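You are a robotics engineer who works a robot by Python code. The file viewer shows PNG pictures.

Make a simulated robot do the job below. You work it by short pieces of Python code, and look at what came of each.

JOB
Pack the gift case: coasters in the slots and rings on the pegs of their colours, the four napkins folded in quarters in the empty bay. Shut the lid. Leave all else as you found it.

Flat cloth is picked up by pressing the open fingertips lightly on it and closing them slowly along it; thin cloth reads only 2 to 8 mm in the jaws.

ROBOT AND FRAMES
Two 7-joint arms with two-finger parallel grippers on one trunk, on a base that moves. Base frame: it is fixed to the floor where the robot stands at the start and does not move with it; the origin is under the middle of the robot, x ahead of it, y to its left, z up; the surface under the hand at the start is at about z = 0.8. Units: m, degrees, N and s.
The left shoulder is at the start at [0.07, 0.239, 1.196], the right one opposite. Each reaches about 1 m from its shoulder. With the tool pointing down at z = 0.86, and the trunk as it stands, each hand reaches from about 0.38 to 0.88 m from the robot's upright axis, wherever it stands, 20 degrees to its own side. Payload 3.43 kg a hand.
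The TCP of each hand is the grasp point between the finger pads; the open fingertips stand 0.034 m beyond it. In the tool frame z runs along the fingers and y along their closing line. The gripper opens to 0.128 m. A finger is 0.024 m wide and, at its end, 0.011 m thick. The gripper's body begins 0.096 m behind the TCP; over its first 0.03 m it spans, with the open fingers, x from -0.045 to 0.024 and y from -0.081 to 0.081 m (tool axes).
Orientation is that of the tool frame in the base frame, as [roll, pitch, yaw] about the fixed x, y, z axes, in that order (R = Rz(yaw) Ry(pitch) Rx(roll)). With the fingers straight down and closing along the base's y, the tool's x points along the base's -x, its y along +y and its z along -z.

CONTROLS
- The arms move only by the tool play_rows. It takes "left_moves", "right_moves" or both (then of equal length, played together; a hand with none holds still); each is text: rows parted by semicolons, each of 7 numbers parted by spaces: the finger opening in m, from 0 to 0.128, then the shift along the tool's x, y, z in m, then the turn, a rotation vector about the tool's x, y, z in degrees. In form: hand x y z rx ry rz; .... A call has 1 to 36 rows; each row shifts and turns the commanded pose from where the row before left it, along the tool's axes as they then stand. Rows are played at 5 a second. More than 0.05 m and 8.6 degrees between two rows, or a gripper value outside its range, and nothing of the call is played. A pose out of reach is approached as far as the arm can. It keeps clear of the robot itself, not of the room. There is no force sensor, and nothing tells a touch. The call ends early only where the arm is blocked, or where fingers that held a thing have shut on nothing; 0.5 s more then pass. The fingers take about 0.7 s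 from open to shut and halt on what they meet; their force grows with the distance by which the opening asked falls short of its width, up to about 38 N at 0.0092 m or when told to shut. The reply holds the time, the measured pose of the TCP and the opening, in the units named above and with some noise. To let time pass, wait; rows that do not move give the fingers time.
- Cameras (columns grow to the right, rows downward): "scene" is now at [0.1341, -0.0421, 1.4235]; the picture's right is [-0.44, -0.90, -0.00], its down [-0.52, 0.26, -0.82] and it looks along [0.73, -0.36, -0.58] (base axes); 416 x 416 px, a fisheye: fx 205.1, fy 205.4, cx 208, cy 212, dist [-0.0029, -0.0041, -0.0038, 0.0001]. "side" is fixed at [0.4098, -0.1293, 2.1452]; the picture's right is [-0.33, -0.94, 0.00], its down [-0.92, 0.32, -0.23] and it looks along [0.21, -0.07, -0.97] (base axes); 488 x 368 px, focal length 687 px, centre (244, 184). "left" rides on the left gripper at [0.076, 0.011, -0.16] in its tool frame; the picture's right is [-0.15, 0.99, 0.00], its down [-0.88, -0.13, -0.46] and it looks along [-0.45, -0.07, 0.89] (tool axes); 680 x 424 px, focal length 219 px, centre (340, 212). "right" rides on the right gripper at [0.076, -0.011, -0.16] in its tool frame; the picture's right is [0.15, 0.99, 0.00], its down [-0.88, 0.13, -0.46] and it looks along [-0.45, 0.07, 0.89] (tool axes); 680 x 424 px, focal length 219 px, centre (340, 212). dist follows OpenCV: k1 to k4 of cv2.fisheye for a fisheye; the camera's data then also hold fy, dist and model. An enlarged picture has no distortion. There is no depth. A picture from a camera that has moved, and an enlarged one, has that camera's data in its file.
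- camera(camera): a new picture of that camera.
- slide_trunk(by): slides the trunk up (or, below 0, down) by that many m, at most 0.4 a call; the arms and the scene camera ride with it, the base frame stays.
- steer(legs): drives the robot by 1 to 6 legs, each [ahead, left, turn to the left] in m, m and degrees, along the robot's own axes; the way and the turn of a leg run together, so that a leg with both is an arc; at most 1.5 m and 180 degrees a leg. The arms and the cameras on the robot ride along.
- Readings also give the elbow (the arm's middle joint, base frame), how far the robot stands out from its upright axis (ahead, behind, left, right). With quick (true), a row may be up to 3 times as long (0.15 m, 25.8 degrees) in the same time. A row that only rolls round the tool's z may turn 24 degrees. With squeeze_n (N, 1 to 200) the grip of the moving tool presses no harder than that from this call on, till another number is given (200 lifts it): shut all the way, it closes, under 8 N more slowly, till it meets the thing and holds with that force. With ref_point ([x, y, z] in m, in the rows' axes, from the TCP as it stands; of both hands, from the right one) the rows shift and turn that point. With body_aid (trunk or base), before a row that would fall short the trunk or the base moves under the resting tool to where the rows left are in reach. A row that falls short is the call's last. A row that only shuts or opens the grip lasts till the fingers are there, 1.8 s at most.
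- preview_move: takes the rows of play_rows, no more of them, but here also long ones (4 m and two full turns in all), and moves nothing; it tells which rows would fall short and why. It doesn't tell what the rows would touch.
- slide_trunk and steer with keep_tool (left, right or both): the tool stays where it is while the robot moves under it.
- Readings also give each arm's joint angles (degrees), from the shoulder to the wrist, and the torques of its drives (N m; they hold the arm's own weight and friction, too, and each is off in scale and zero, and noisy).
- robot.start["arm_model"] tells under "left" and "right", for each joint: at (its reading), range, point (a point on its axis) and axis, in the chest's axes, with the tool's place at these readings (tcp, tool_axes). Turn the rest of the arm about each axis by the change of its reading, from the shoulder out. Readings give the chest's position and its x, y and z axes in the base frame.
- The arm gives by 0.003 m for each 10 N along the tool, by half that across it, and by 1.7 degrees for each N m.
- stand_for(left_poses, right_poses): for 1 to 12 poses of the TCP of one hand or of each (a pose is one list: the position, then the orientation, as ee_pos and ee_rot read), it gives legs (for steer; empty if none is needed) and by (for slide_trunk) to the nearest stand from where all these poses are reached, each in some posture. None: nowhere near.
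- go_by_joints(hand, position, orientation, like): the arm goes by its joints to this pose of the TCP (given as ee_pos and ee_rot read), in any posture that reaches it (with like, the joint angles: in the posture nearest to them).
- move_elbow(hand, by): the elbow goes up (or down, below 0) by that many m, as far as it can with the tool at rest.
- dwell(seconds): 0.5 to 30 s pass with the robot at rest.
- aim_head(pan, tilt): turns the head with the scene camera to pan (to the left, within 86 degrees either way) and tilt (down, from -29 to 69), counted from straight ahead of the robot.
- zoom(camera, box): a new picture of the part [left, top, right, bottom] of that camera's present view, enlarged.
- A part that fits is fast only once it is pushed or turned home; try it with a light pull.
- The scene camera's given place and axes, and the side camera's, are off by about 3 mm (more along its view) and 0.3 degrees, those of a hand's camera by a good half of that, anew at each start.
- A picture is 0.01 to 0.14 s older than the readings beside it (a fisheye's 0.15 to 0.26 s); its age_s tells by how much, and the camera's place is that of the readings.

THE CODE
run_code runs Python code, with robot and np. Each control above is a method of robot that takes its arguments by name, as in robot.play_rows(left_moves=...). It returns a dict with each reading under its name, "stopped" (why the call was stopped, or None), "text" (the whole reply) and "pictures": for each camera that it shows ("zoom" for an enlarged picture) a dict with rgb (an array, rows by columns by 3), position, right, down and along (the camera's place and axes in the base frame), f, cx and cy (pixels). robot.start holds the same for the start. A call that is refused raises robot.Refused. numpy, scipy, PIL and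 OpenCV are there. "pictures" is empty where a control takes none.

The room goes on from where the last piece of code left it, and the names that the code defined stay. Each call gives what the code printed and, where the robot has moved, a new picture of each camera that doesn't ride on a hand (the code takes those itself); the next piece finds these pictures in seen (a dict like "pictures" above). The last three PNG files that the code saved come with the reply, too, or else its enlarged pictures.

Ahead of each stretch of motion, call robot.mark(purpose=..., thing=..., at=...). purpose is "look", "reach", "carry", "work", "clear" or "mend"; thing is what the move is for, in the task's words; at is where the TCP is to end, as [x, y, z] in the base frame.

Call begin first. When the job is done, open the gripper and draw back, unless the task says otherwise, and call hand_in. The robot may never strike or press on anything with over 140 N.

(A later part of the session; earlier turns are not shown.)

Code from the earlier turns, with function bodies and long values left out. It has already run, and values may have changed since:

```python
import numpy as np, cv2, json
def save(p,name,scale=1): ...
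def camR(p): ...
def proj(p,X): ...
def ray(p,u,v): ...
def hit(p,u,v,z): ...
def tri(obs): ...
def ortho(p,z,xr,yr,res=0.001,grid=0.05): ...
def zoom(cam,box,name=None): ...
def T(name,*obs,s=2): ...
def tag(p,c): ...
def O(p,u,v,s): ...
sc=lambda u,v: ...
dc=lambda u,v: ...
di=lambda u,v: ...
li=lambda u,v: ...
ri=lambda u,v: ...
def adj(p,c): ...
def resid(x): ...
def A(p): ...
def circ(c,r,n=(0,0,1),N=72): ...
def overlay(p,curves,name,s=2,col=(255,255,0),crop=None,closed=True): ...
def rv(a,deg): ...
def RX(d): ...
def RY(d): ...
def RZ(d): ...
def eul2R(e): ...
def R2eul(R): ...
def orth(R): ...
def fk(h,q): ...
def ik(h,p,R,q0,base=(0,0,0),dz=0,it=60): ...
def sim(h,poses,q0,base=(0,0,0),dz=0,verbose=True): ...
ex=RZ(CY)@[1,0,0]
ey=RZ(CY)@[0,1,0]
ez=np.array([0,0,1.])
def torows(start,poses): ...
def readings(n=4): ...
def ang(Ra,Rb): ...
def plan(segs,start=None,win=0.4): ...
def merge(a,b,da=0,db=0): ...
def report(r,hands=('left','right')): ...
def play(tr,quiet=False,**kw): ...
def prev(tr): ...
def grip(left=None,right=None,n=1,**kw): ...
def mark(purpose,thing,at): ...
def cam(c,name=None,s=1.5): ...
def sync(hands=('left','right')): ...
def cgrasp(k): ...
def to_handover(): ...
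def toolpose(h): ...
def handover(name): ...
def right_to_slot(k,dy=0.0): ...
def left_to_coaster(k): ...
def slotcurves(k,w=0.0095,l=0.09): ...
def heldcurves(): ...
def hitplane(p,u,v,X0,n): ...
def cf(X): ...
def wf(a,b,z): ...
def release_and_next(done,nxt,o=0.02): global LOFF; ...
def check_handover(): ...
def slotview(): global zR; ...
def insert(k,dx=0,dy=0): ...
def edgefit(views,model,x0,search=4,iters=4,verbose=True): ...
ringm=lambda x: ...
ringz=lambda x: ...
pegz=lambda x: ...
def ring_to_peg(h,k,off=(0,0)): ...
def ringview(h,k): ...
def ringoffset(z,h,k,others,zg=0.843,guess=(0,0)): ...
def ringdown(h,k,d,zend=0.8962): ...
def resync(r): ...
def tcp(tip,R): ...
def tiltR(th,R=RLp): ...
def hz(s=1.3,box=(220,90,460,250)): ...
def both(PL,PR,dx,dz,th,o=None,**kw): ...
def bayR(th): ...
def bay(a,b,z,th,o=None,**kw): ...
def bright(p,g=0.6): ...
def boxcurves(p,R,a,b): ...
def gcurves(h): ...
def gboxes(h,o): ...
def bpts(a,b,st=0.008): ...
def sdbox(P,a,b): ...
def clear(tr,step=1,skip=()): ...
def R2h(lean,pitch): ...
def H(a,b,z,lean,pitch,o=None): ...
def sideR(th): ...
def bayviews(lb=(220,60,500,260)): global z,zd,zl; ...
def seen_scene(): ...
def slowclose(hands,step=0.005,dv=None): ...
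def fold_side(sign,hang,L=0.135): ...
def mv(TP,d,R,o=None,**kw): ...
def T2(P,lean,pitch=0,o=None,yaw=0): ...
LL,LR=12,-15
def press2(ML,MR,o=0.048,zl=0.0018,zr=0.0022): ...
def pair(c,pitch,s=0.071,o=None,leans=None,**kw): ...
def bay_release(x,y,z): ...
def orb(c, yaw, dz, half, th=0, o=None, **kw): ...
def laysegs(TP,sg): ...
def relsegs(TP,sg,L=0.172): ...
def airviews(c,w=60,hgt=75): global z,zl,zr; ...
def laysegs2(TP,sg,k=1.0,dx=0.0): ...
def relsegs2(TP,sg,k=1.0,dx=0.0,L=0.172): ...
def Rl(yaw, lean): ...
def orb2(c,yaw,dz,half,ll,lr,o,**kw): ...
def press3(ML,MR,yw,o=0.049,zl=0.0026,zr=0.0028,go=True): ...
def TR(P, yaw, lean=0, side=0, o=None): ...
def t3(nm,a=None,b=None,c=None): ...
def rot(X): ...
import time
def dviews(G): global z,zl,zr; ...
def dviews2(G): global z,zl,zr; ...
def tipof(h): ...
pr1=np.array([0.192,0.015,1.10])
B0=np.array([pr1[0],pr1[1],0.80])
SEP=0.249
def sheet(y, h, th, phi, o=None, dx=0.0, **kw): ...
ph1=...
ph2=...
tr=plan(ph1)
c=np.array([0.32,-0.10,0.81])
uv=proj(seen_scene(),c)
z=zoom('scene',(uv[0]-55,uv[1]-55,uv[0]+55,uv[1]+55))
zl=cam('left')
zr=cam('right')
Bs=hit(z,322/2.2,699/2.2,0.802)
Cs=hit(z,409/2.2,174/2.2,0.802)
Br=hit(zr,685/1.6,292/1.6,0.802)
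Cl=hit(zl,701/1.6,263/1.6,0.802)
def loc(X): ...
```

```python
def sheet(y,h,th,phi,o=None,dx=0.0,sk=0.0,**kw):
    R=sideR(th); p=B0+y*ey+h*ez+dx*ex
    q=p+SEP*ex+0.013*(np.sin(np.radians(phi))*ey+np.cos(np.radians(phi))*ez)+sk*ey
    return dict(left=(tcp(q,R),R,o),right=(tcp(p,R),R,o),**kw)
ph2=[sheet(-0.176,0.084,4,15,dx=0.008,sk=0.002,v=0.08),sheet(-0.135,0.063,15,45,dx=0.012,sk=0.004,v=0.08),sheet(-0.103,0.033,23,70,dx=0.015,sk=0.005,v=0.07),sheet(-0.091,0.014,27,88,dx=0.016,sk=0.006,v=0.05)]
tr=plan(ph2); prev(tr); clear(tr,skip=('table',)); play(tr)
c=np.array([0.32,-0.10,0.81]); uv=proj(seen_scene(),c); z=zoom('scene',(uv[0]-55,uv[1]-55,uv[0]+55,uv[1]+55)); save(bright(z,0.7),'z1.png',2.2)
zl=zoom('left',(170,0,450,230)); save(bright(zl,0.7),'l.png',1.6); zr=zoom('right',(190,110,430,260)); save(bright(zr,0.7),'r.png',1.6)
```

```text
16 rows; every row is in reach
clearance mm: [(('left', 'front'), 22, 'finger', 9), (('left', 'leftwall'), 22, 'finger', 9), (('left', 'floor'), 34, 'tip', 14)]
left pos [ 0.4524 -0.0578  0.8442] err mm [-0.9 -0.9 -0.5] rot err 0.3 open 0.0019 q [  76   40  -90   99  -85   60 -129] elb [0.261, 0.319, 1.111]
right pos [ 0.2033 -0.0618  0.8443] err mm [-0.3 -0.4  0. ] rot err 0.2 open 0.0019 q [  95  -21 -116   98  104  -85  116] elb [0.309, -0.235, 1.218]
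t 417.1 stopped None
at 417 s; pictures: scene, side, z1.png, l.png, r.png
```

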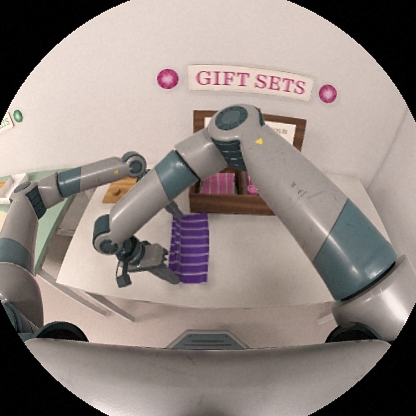

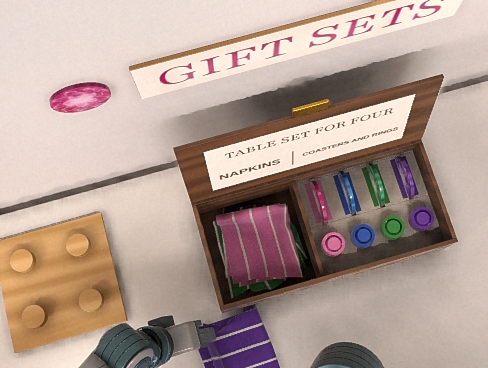

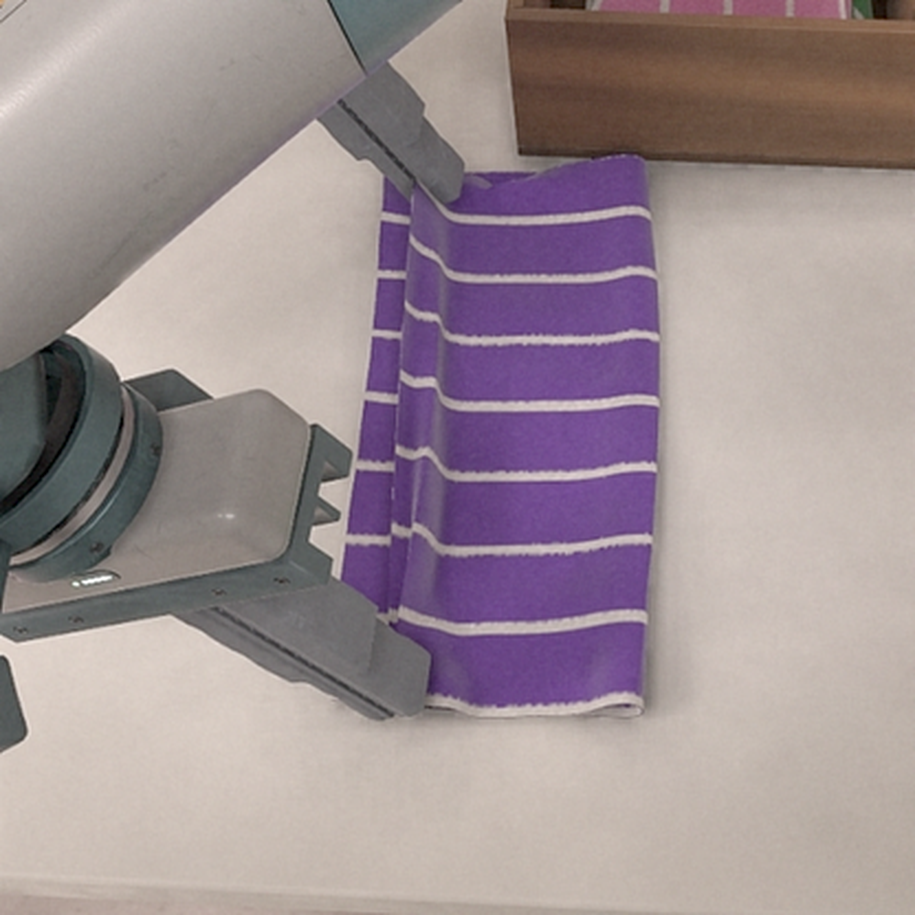

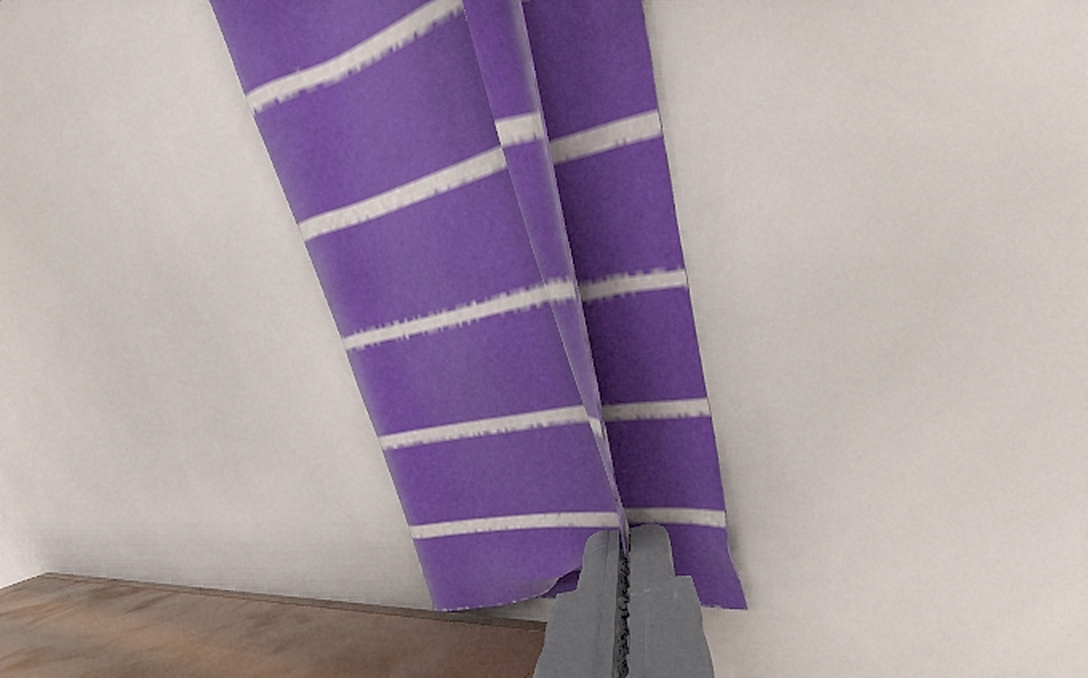

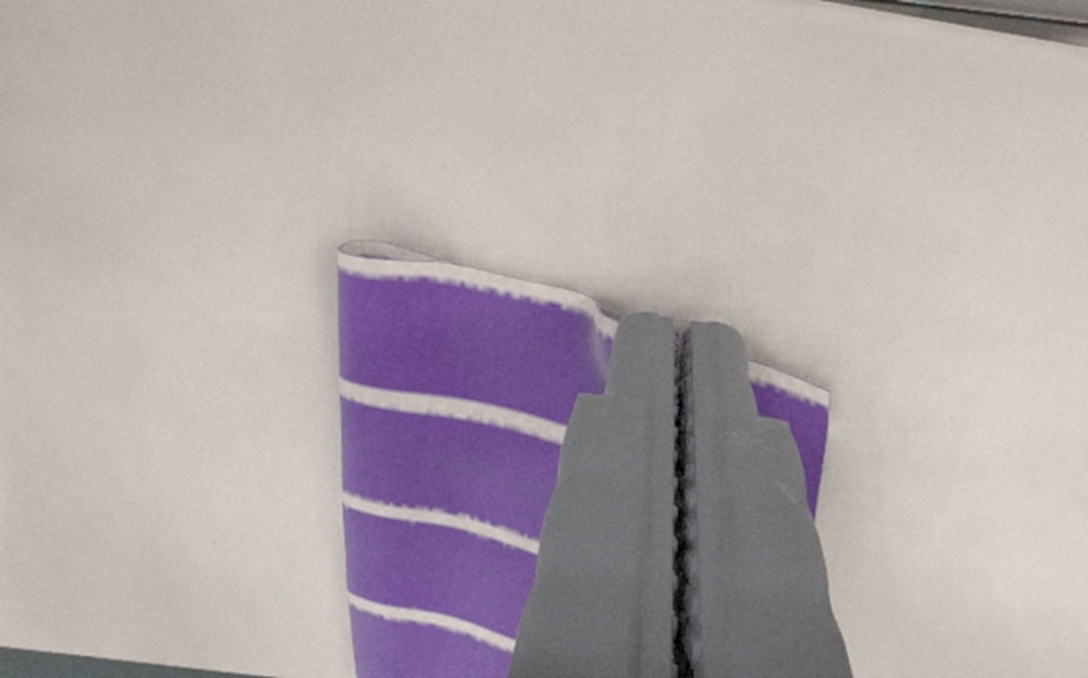

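```python
print('B',loc(hit(zr,829/1.6,390/1.6,0.802)),'crease near',loc(hit(zr,338/1.6,250/1.6,0.808)),loc(hit(z,643/2.2,708/2.2,0.808)))
print('C',loc(hit(zl,747/1.6,609/1.6,0.802)),loc(hit(z,385/2.2,174/2.2,0.802)),'crease far',loc(hit(zl,433/1.6,610/1.6,0.808)),loc(hit(z,646/2.2,160/2.2,0.808)))
print('mid bottom',loc(hit(zl,660/1.6,122/1.6,0.802)),'mid crease',loc(hit(zl,301/1.6,232/1.6,0.808)))
print(loc(tipof('right')),loc(tipof('left')))
```

```text
B [ 0.0148 -0.0625] crease near [ 0.0169 -0.1911] [ 0.0135 -0.1832]
C [ 0.2835 -0.0398] [ 0.2772 -0.0396] crease far [ 0.2922 -0.176 ] [ 0.288  -0.1708]
mid bottom [ 0.152  -0.0521] mid crease [ 0.1531 -0.1809]
[ 0.016 -0.091] [ 0.265 -0.072]
at 417 s; pictures: none, as the robot has not moved
```

```python
def two(r,l,**kw):
    (yr,hr,tr_,orr),(yl_,hl,tl,ol)=r,l
    Rr=sideR(tr_); Rl_=sideR(tl)
    return dict(right=(tcp(B0+0.016*ex+yr*ey+hr*ez,Rr),Rr,orr),left=(tcp(B0+0.265*ex+yl_*ey+hl*ez,Rl_),Rl_,ol),**kw)
rel=[two((-0.091,0.007,2,0.0),(-0.066,0.016,28,0.0),w=30),
     two((-0.088,0.007,0,0.032),(-0.065,0.017,28,0.024),T=0.9),
     two((-0.087,0.03,0,0.034),(-0.04,0.02,26,0.024),v=0.05),
     two((-0.087,0.065,0,0.036),(-0.035,0.06,14,0.03),v=0.12)]
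cm=B0+0.152*ex-0.116*ey; print(cm)
segs=rel+[orb2(cm+[-0.003,0.035,0],25,0.09,0.10,2,-3,0.04),orb2(cm+[0,0.012,0],58,0.08,0.065,8,-10,0.046),pair(cm+0.05*ez,0,o=0.049,v=0.15)]
tr=plan(segs); prev(tr); clear(tr,skip=('table',))
```

```text
[ 0.33700529 -0.10963332  0.8       ]
27 rows; every row is in reach
clearance mm: [('hands', 19, 'cam/block', 26), (('left', 'front'), 32, 'tip', 8), (('left', 'leftwall'), 32, 'tip', 8), (('left', 'floor'), 35, 'tip', 0)]
at 417 s; pictures: scene, side
```

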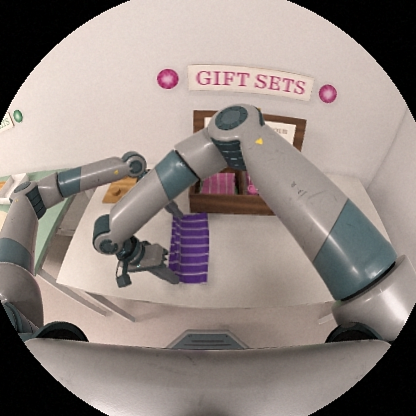

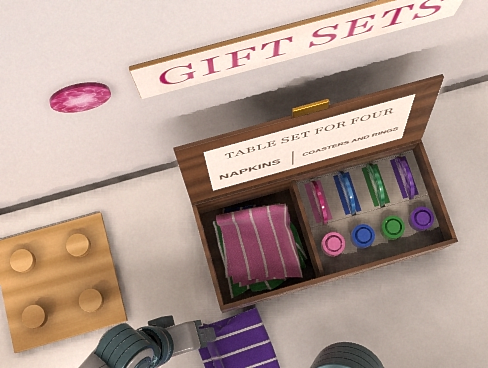

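```python
tr=plan(rel); mark('clear','purple napkin',tr['right'][-1][0]); play(tr)
c=np.array([0.33,-0.10,0.81]); uv=proj(seen_scene(),c); z=zoom('scene',(uv[0]-50,uv[1]-50,uv[0]+50,uv[1]+50)); save(bright(z,0.7),'z1.png',2.2)
zl=zoom('left',(170,0,450,230)); save(bright(zl,0.7),'l.png',1.6); zr=zoom('right',(190,110,430,260)); save(bright(zr,0.7),'r.png',1.6)
```

```text
left pos [ 0.4544 -0.028   0.8928] err mm [-0.6 -0.9 -0.2] rot err 0.3 open 0.0294 q [  84   39  -92  102  -88   73 -122] elb [0.274, 0.313, 1.158]
right pos [ 0.2025 -0.073   0.8987] err mm [-0.4 -0.2 -0.3] rot err 0.3 open 0.0352 q [  96   -2 -106  121   87  -73  126] elb [0.342, -0.363, 1.236]
t 420.7 stopped None
at 421 s; pictures: scene, side, z1.png, l.png, r.png
```

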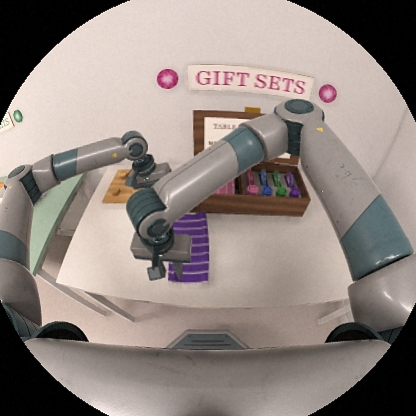

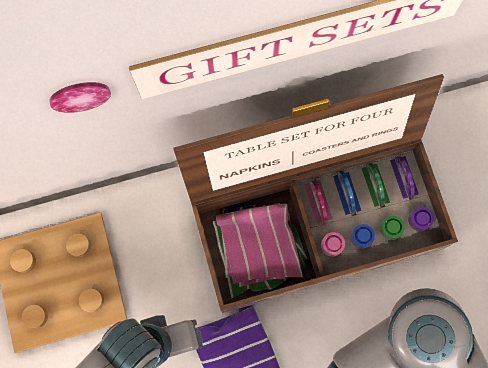

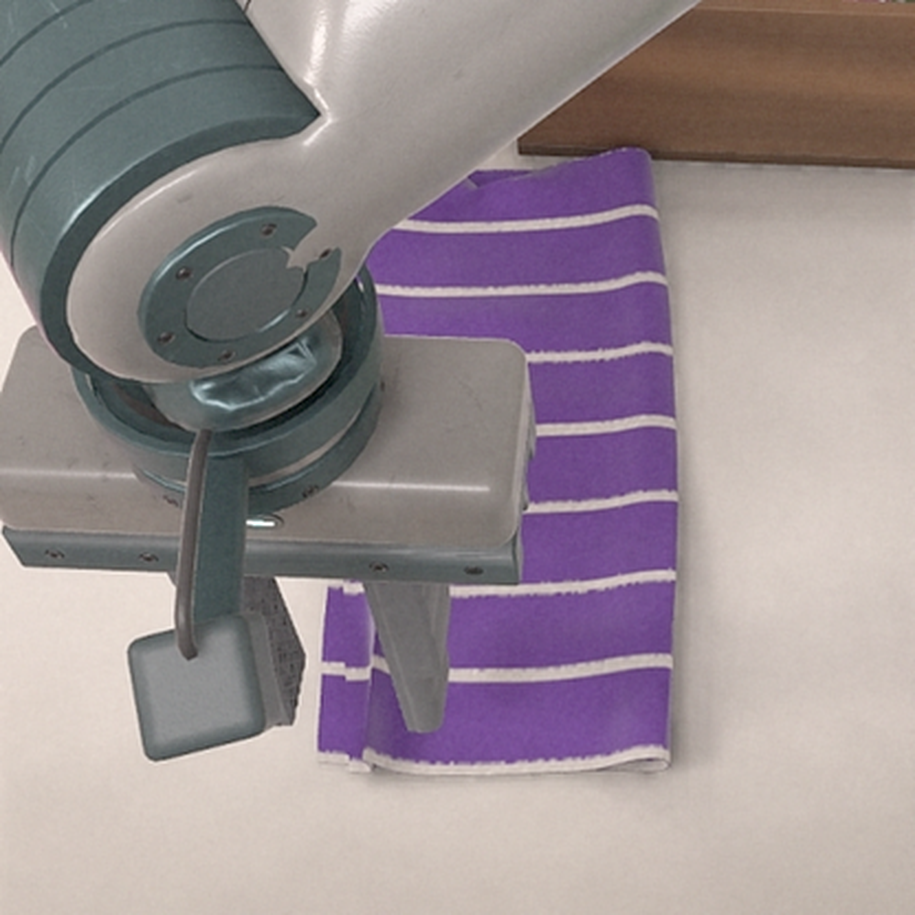

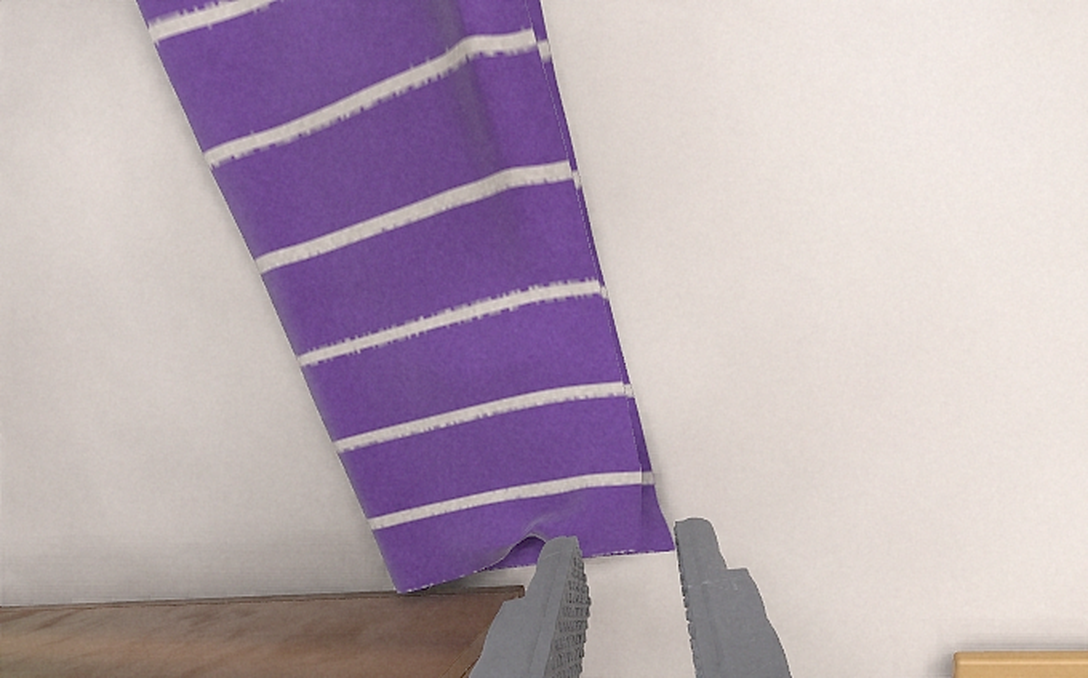

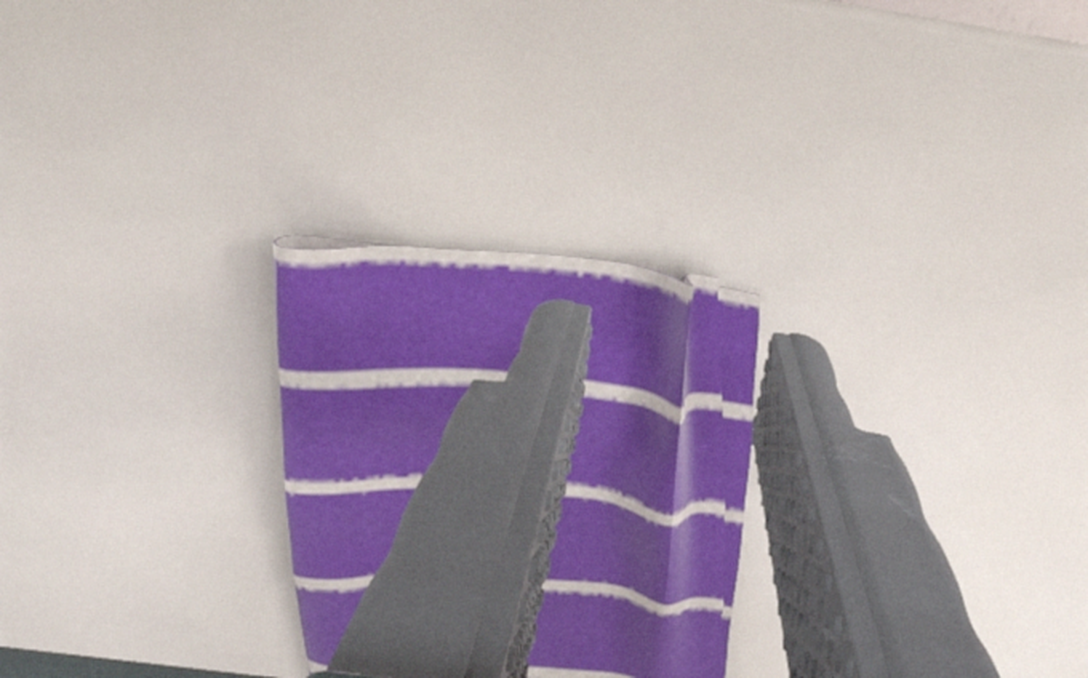

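```python
mid_a=hit(zl,570/1.6,168/1.6,0.805); mid_b=hit(zl,259/1.6,262/1.6,0.808); print(mid_a,mid_b)
cm=(mid_a+mid_b)/2; cm[2]=0.80; print(cm)
segs=[orb2(cm+[-0.003,0.035,0],25,0.085,0.10,4,-3,0.04),orb2(cm+[0,0.012,0],58,0.075,0.065,8,-10,0.046),pair(cm+0.04*ez,0,o=0.049,v=0.15)]
tr=plan(segs); prev(tr); clear(tr,skip=('table',))
mark('reach','purple napkin',tr['right'][-1][0]); play(tr)
zl=zoom('left',(190,60,490,250)); zr=zoom('right',(190,60,490,250))
uv=proj(seen_scene(),cm); z=zoom('scene',(uv[0]-55,uv[1]-55,uv[0]+55,uv[1]+55))
xr=(0.18,0.5); yr=(-0.22,-0.02)
ims=[ortho(bright(p,0.7),0.804,xr,yr,0.0004,grid=0.02) for p in (zl,zr,z)]
save(np.hstack(ims),'o.png')
```

```text
[ 0.33842564 -0.04607805  0.805     ] [ 0.33786682 -0.17249961  0.808     ]
[ 0.33814623 -0.10928883  0.8       ]
14 rows; every row is in reach
clearance mm: [('hands', 19, 'cam/block', 13)]
left pos [ 0.3398 -0.0681  0.8733] err mm [-0.8 -1.3  0. ] rot err 0.1 open 0.0486 q [ 83  39 -96 122 -99  72  -9] elb [0.275, 0.31, 1.149]
right pos [ 0.3354 -0.1542  0.8731] err mm [-0.2 -0.7  0.3] rot err 0.1 open 0.0474 q [  95   20 -112  117   82  -55   11] elb [0.328, -0.533, 1.221]
t 424.0 stopped None
at 424 s; pictures: scene, side, o.png
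```

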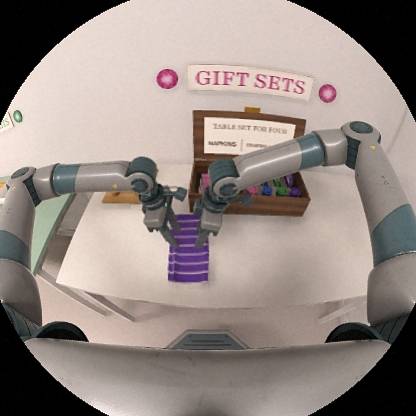

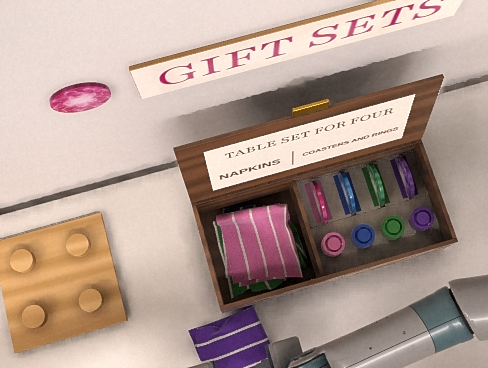

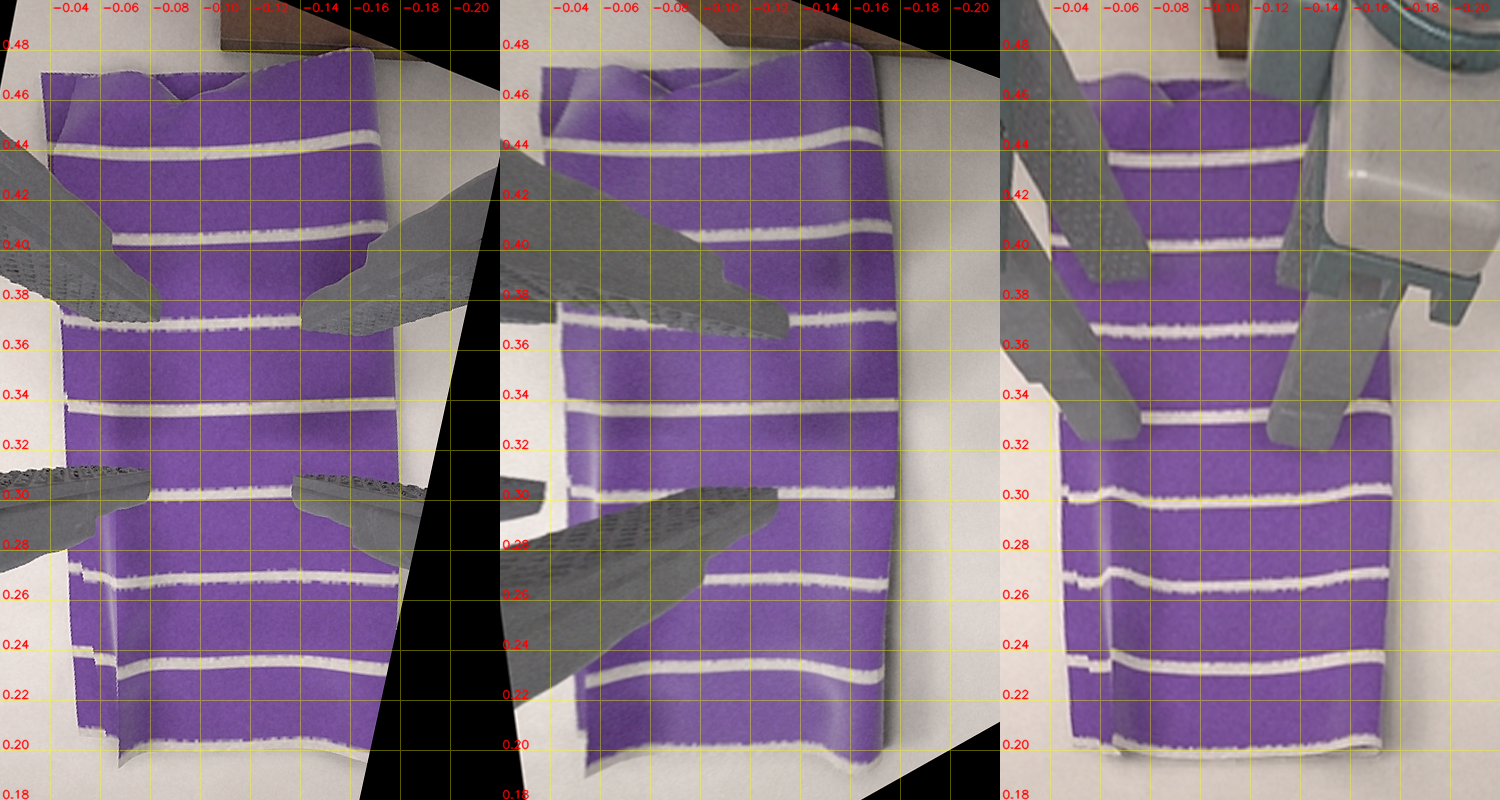

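```python
ML=np.array([0.3346,-0.077,0.80]); MR=np.array([0.3356,-0.148,0.80]); yw=4.3
mark('work','purple napkin',tcp(MR,R2h(LR,0))); press3(ML,MR,yw)
slowclose(['left','right'],step=0.006)
a,b=zoom('left',(220,90,460,250)),zoom('right',(220,90,460,250)); save(np.vstack([bright(a,0.7)['rgb'],bright(b,0.7)['rgb']]),'hz.png',1.3)
uv=proj(seen_scene(),cm); z=zoom('scene',(uv[0]-50,uv[1]-50,uv[0]+50,uv[1]+50)); save(bright(z,0.7),'z1.png',2.2)
```

```text
6 rows; every row is in reach
clearance mm: [('hands', 19, 'cam/block', 5)]
left pos [ 0.3337 -0.0715  0.8378] err mm [-0.8 -1.6  1.9] rot err 0.3 open 0.0486 q [  80   38  -99  122 -104   70   -4] elb [0.274, 0.306, 1.128]
right pos [ 0.3355 -0.1572  0.8374] err mm [-0.2 -0.4  1.8] rot err 0.1 open 0.0474 q [  92   20 -114  114   80  -53    5] elb [0.329, -0.53, 1.199]
t 425.6 stopped None
left pos [ 0.3341 -0.0713  0.8378] err mm [-0.4 -1.4  1.9] rot err 0.4 open 0.0022 q [  80   38  -99  122 -104   70   -4] elb [0.274, 0.307, 1.128]
right pos [ 0.3351 -0.1573  0.8374] err mm [-0.6 -0.5  1.8] rot err 0.3 open 0.0026 q [  92   20 -114  115   80  -53    5] elb [0.329, -0.532, 1.197]
t 456.6 stopped None
at 457 s; pictures: scene, side, hz.png, z1.png
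```

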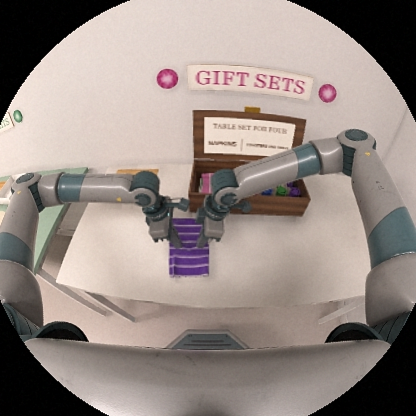

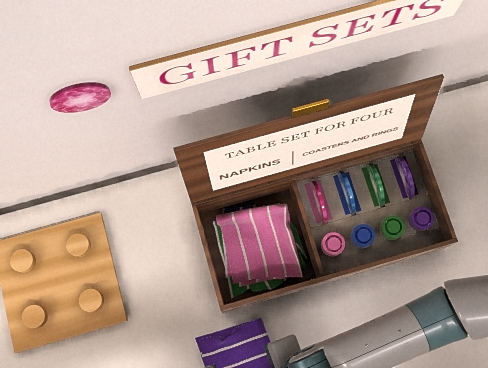

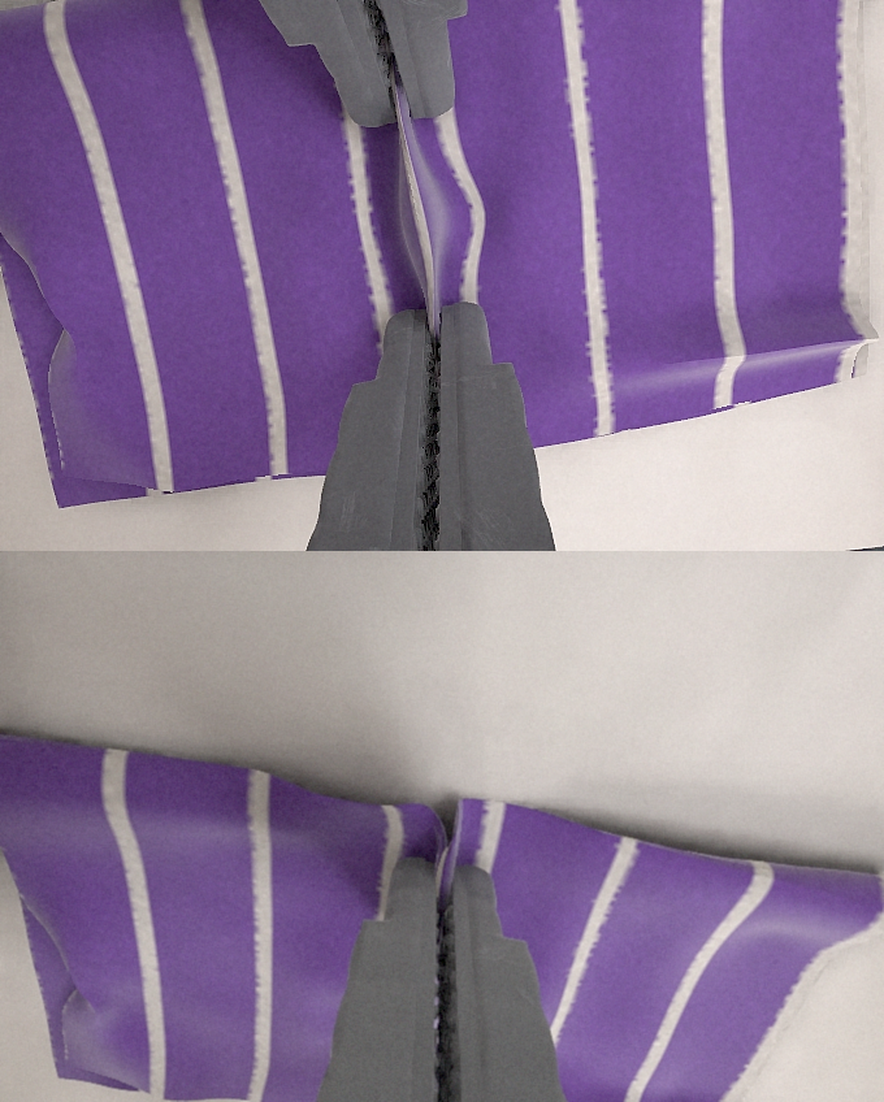

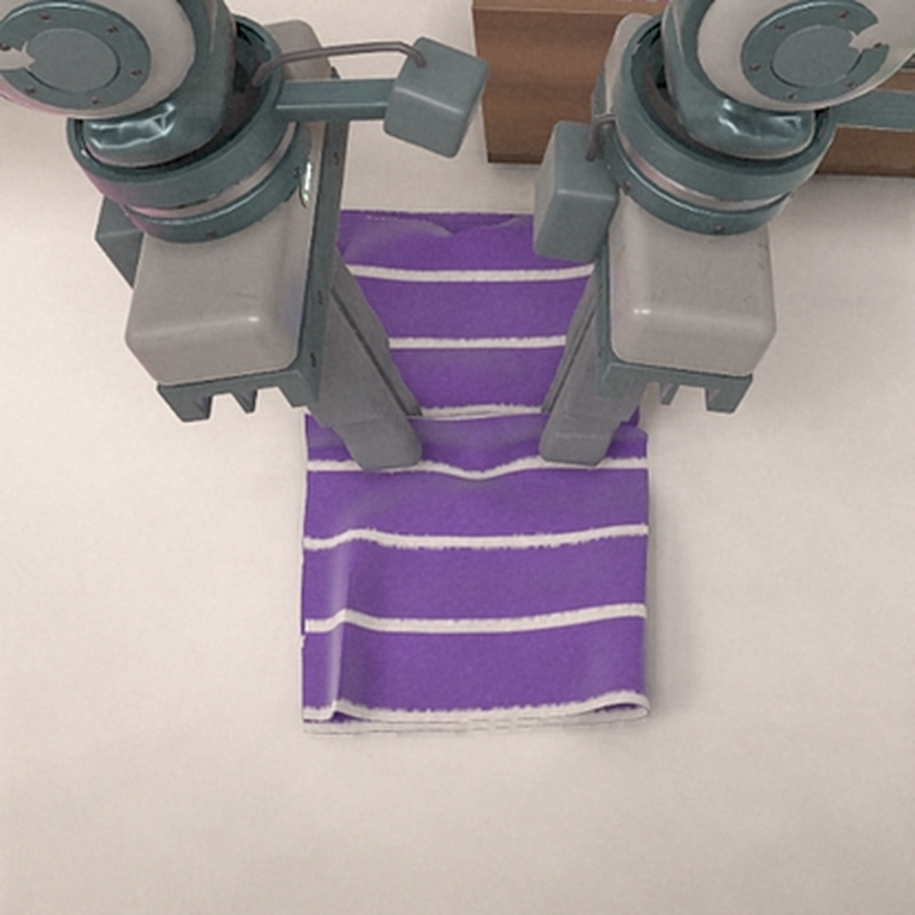

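```python
tr=plan([dict(left=T2(ML+[0,0,0.06],LL,0,0.0,yaw=3.5),right=T2(MR+[-0.001,0,0.06],LR,0,0.0,yaw=3.5),v=0.07)])
mark('carry','purple napkin',tr['right'][-1][0]); play(tr)
a,b=zoom('left',(190,60,490,250)),zoom('right',(190,60,490,250)); save(np.vstack([bright(a,0.7)['rgb'],bright(b,0.7)['rgb']]),'hz.png',1.3)
uv=proj(seen_scene(),cm); z=zoom('scene',(uv[0]-50,uv[1]-50,uv[0]+50,uv[1]+50)); save(bright(z,0.7),'z1.png',2.2)
zd=zoom('side',(185,175,335,320)); save(bright(zd,0.7),'z2.png',2)
```

```text
left pos [ 0.3336 -0.0717  0.8929] err mm [-1.  -1.8 -0.4] rot err 0.2 open 0.0022 q [ 85  39 -95 124 -98  73  -3] elb [0.276, 0.31, 1.159]
right pos [ 0.3346 -0.1576  0.8935] err mm [-0.  -0.8  0.7] rot err 0.2 open 0.0026 q [  98   21 -111  117   86  -56    5] elb [0.325, -0.538, 1.237]
t 458.4 stopped None
at 459 s; pictures: scene, side, hz.png, z1.png, z2.png
```

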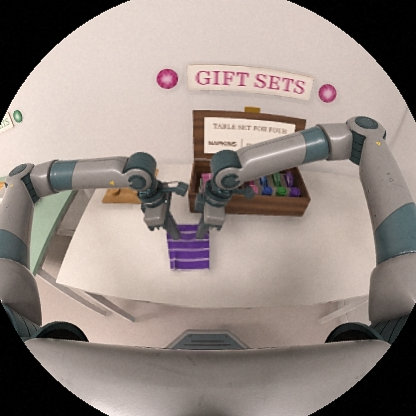

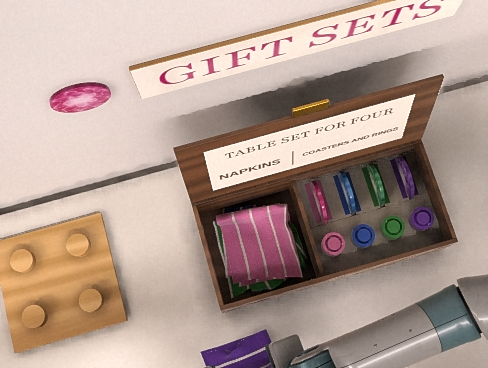

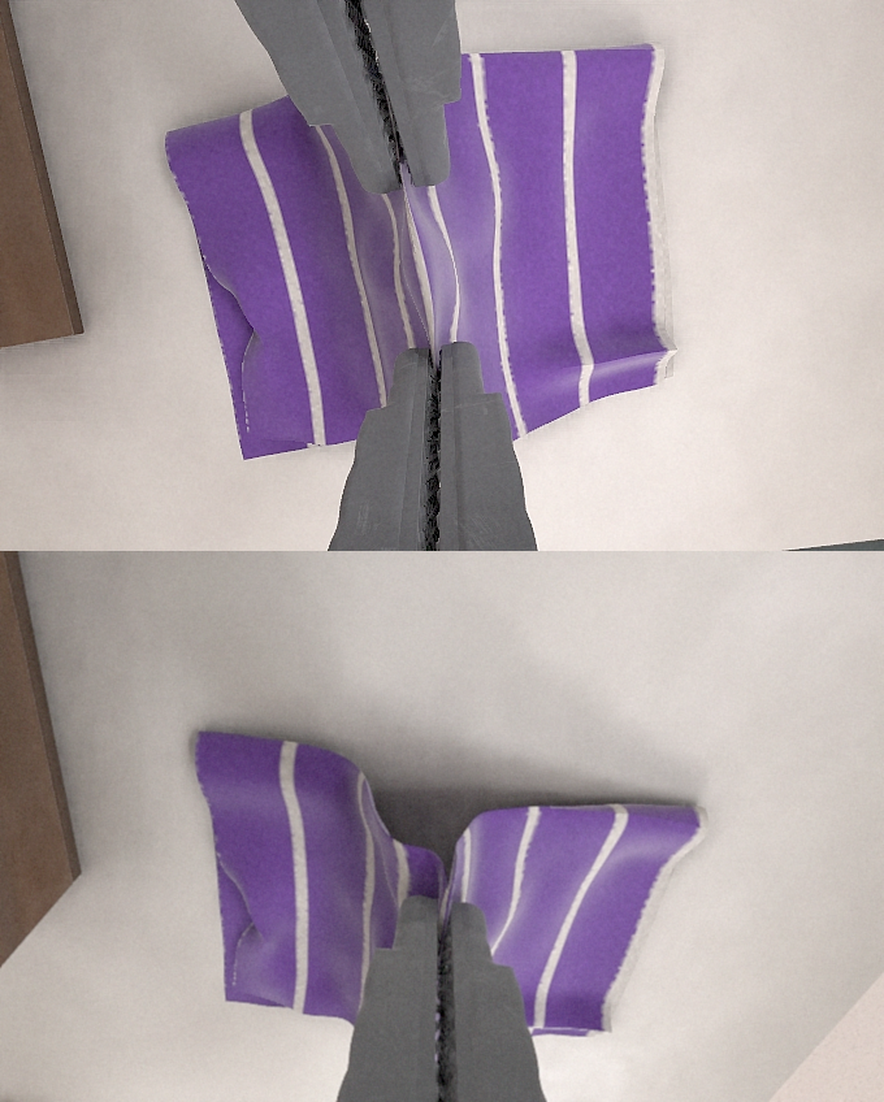

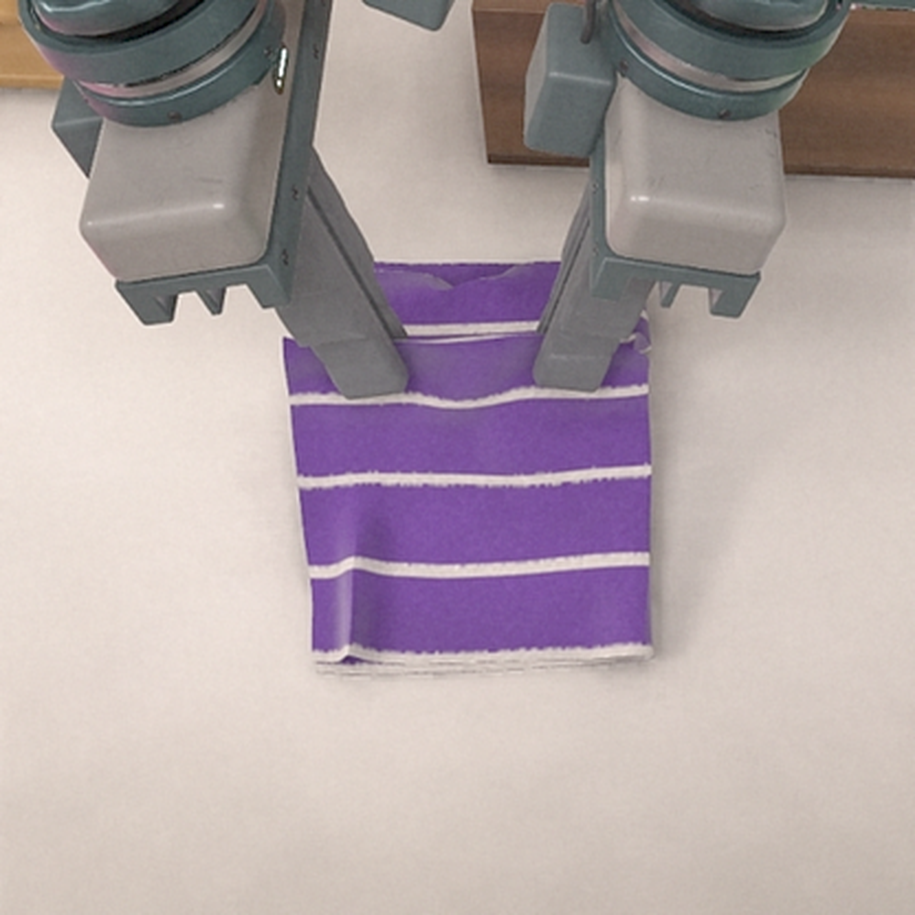

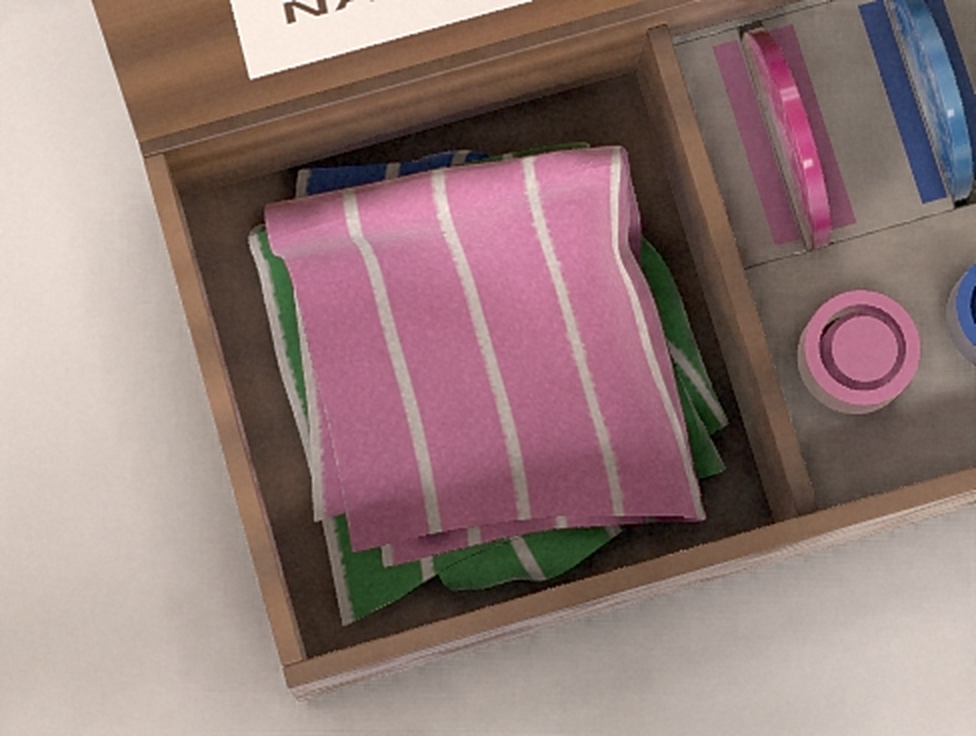

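```python
cm2=(ML+MR)/2
segs=[pair(cm2+[0.003,-0.003,0.165],0,v=0.12),pair(np.array([0.40,-0.155,1.055]),0,v=0.14),pair(wf(0.07,0.348,1.055),0,v=0.12),pair(wf(0.095,0.348,1.015),0,v=0.08)]
tr=plan(segs); prev(tr); clear(tr); play(tr)
bayviews(); zr=zoom('right',(230,80,450,230)); save(bright(zr,0.7),'z2.png',1.6)
```

```text
21 rows; every row is in reach
clearance mm: [('hands', 19, 'cam/block', 2)]
left pos [ 0.5732 -0.1762  1.0473] err mm [-1.  -1.7 -1. ] rot err 0.1 open 0.0022 q [ 96  12 -88  65 -78  87 -39] elb [0.345, 0.123, 1.244]
right pos [ 0.5693 -0.2608  1.0484] err mm [0.1 0.4 0.6] rot err 0.2 open 0.0026 q [ 103   23 -100   74  112  -77  -40] elb [0.313, -0.553, 1.281]
t 464.1 stopped None
at 464 s; pictures: scene, side, l.png, z1.png, z2.png
```

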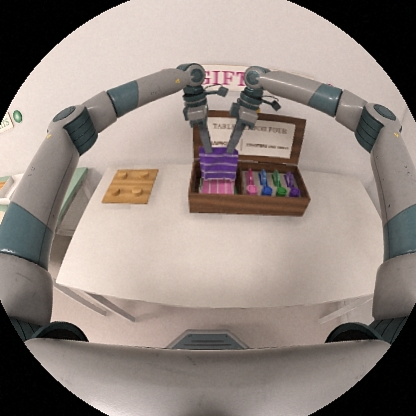

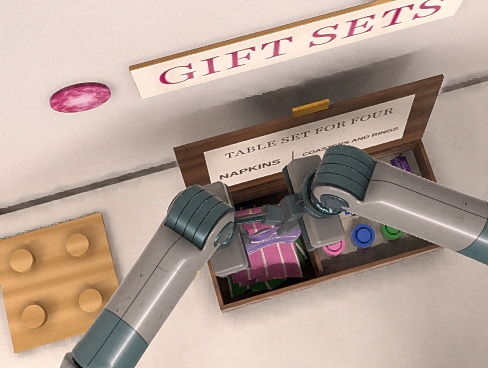

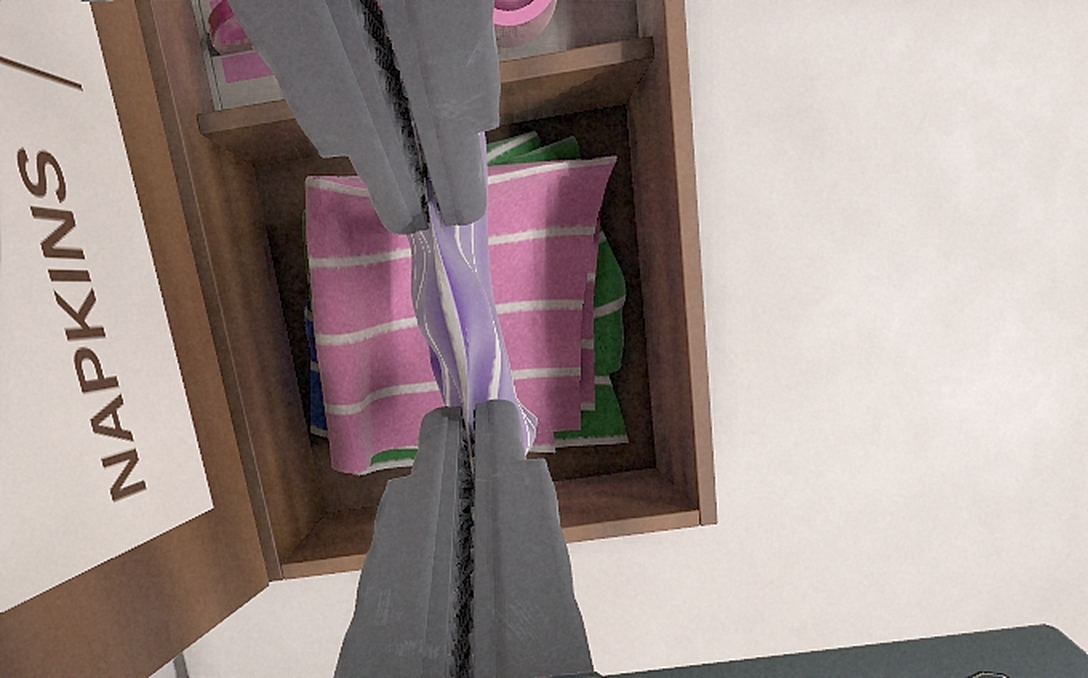

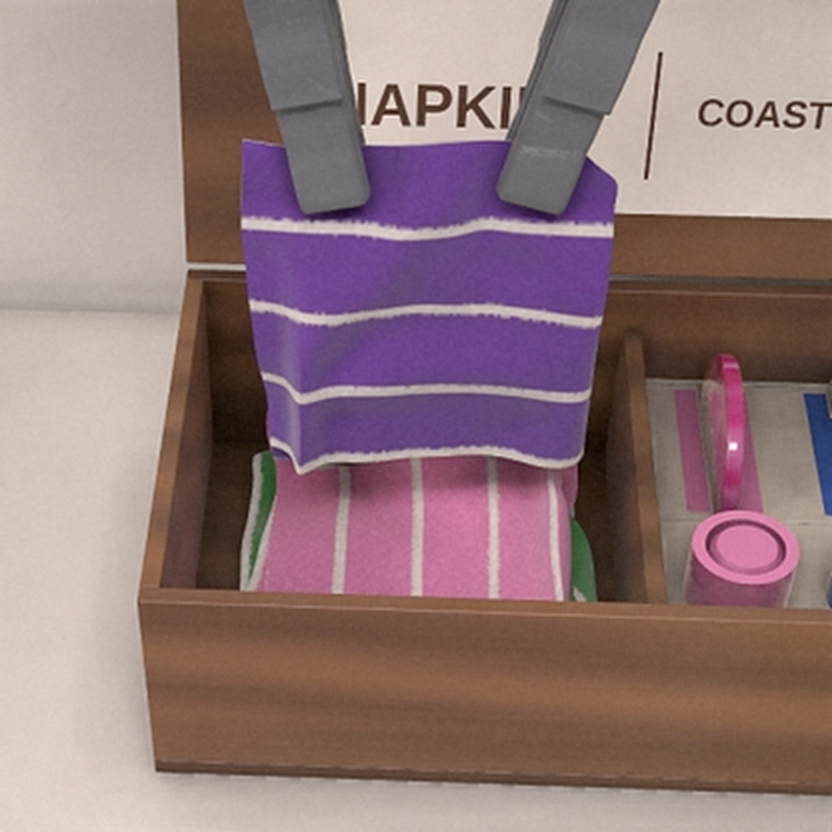

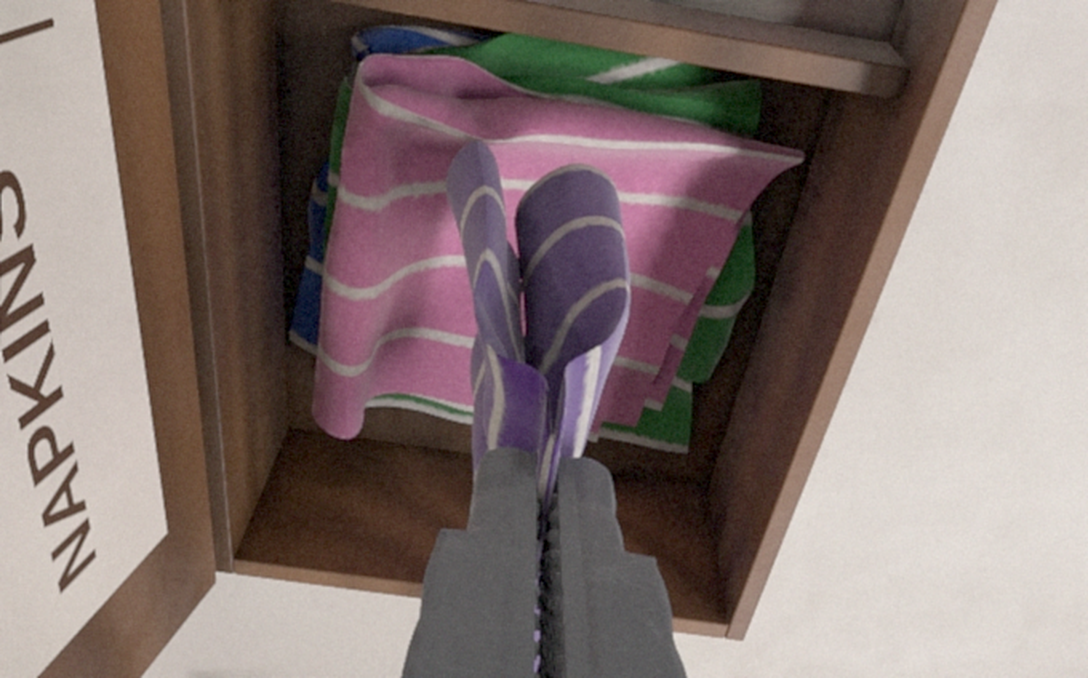

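```python
s=1.6
for nm,o in [('front R',[(zl,615/s,157/s),(zr,803/s,156/s)]),('front s3',[(zl,597/s,229/s),(zr,742/s,216/s)]),('front s2',[(zl,585/s,304/s),(zr,689/s,298/s)]),('front L',[(zl,579/s,429/s),(zr,637/s,426/s)]),('crest s1',[(zl,342/s,410/s),(zr,347/s,370/s)]),('crest s2',[(zl,335/s,339/s),(zr,358/s,293/s)]),('crest s3',[(zl,330/s,263/s),(zr,362/s,202/s)]),('crest L',[(zl,350/s,473/s),(zr,342/s,439/s)]),('s3 mid',[(zl,410/s,255/s),(zr,440/s,188/s)]),('s2 mid',[(zl,413/s,323/s),(zr,460/s,261/s)])]:
    X,res=tri(o); print(nm,np.round(cf(X),3),res)
print('hem R near',cf(tri([(z,578/2,466/2),(zr,585/s,168/s)])[0]), tri([(z,578/2,466/2),(zr,585/s,168/s)])[1])
print('hem L ridge',cf(tri([(z,299/2,472/2),(zl,538/s,422/s)])[0]))
print('far R',cf(hit(zr,476/s,142/s,0.90)))
```

```text
front R [0.02  0.287 0.844] [0.0007 0.0007]
front s3 [0.03  0.316 0.826] [0. 0.]
front s2 [0.039 0.35  0.822] [0.0007 0.0007]
front L [0.047 0.415 0.814] [0.0007 0.0007]
crest s1 [0.165 0.383 0.857] [0.0006 0.0006]
crest s2 [0.16  0.349 0.862] [0.0006 0.0006]
crest s3 [0.157 0.316 0.866] [0.0012 0.0012]
crest L [0.167 0.415 0.855] [0.0008 0.0008]
s3 mid [0.129 0.316 0.843] [0.0071 0.0071]
s2 mid [0.127 0.347 0.828] [0.0004 0.0004]
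hem R near [0.09105311 0.28631309 0.88999692] [0.0002 0.0002]
hem L ridge [0.07238441 0.39661704 0.89829201]
far R [0.12210092 0.2810233  0.9       ]
at 464 s; pictures: none, as the robot has not moved
```

```python
Y=0.348
segs=[pair(wf(0.06,Y,0.993),1,v=0.07),pair(wf(0.028,Y,0.985),2,v=0.07),pair(wf(0.028,Y,0.964),2,v=0.06),pair(wf(0.062,Y,0.944),2,v=0.07),pair(wf(0.10,Y,0.91),2,v=0.07),pair(wf(0.14,Y,0.873),2,v=0.07)]
tr=plan(segs); prev(tr); clear(tr)
play(tr)
bayviews((220,40,520,260)); zr=zoom('right',(220,80,480,250)); save(bright(zr,0.7),'z2.png',1.6)
```

```text
20 rows; every row is in reach
clearance mm: [('hands', 19, 'cam/block', 4), (('right', 'lid'), 24, 'body', 19), (('left', 'lid'), 25, 'body', 19)]
left pos [ 0.6167 -0.1779  0.9056] err mm [-1.3 -0.9 -0.6] rot err 0.3 open 0.0022 q [ 86   8 -91  53 -84  76 -49] elb [0.35, 0.092, 1.165]
right pos [ 0.6125 -0.2634  0.9072] err mm [-0.5  0.4  1.4] rot err 0.2 open 0.0026 q [  91   20 -103   64  106  -67  -47] elb [0.33, -0.526, 1.197]
t 468.8 stopped None
at 469 s; pictures: scene, side, l.png, z1.png, z2.png
```

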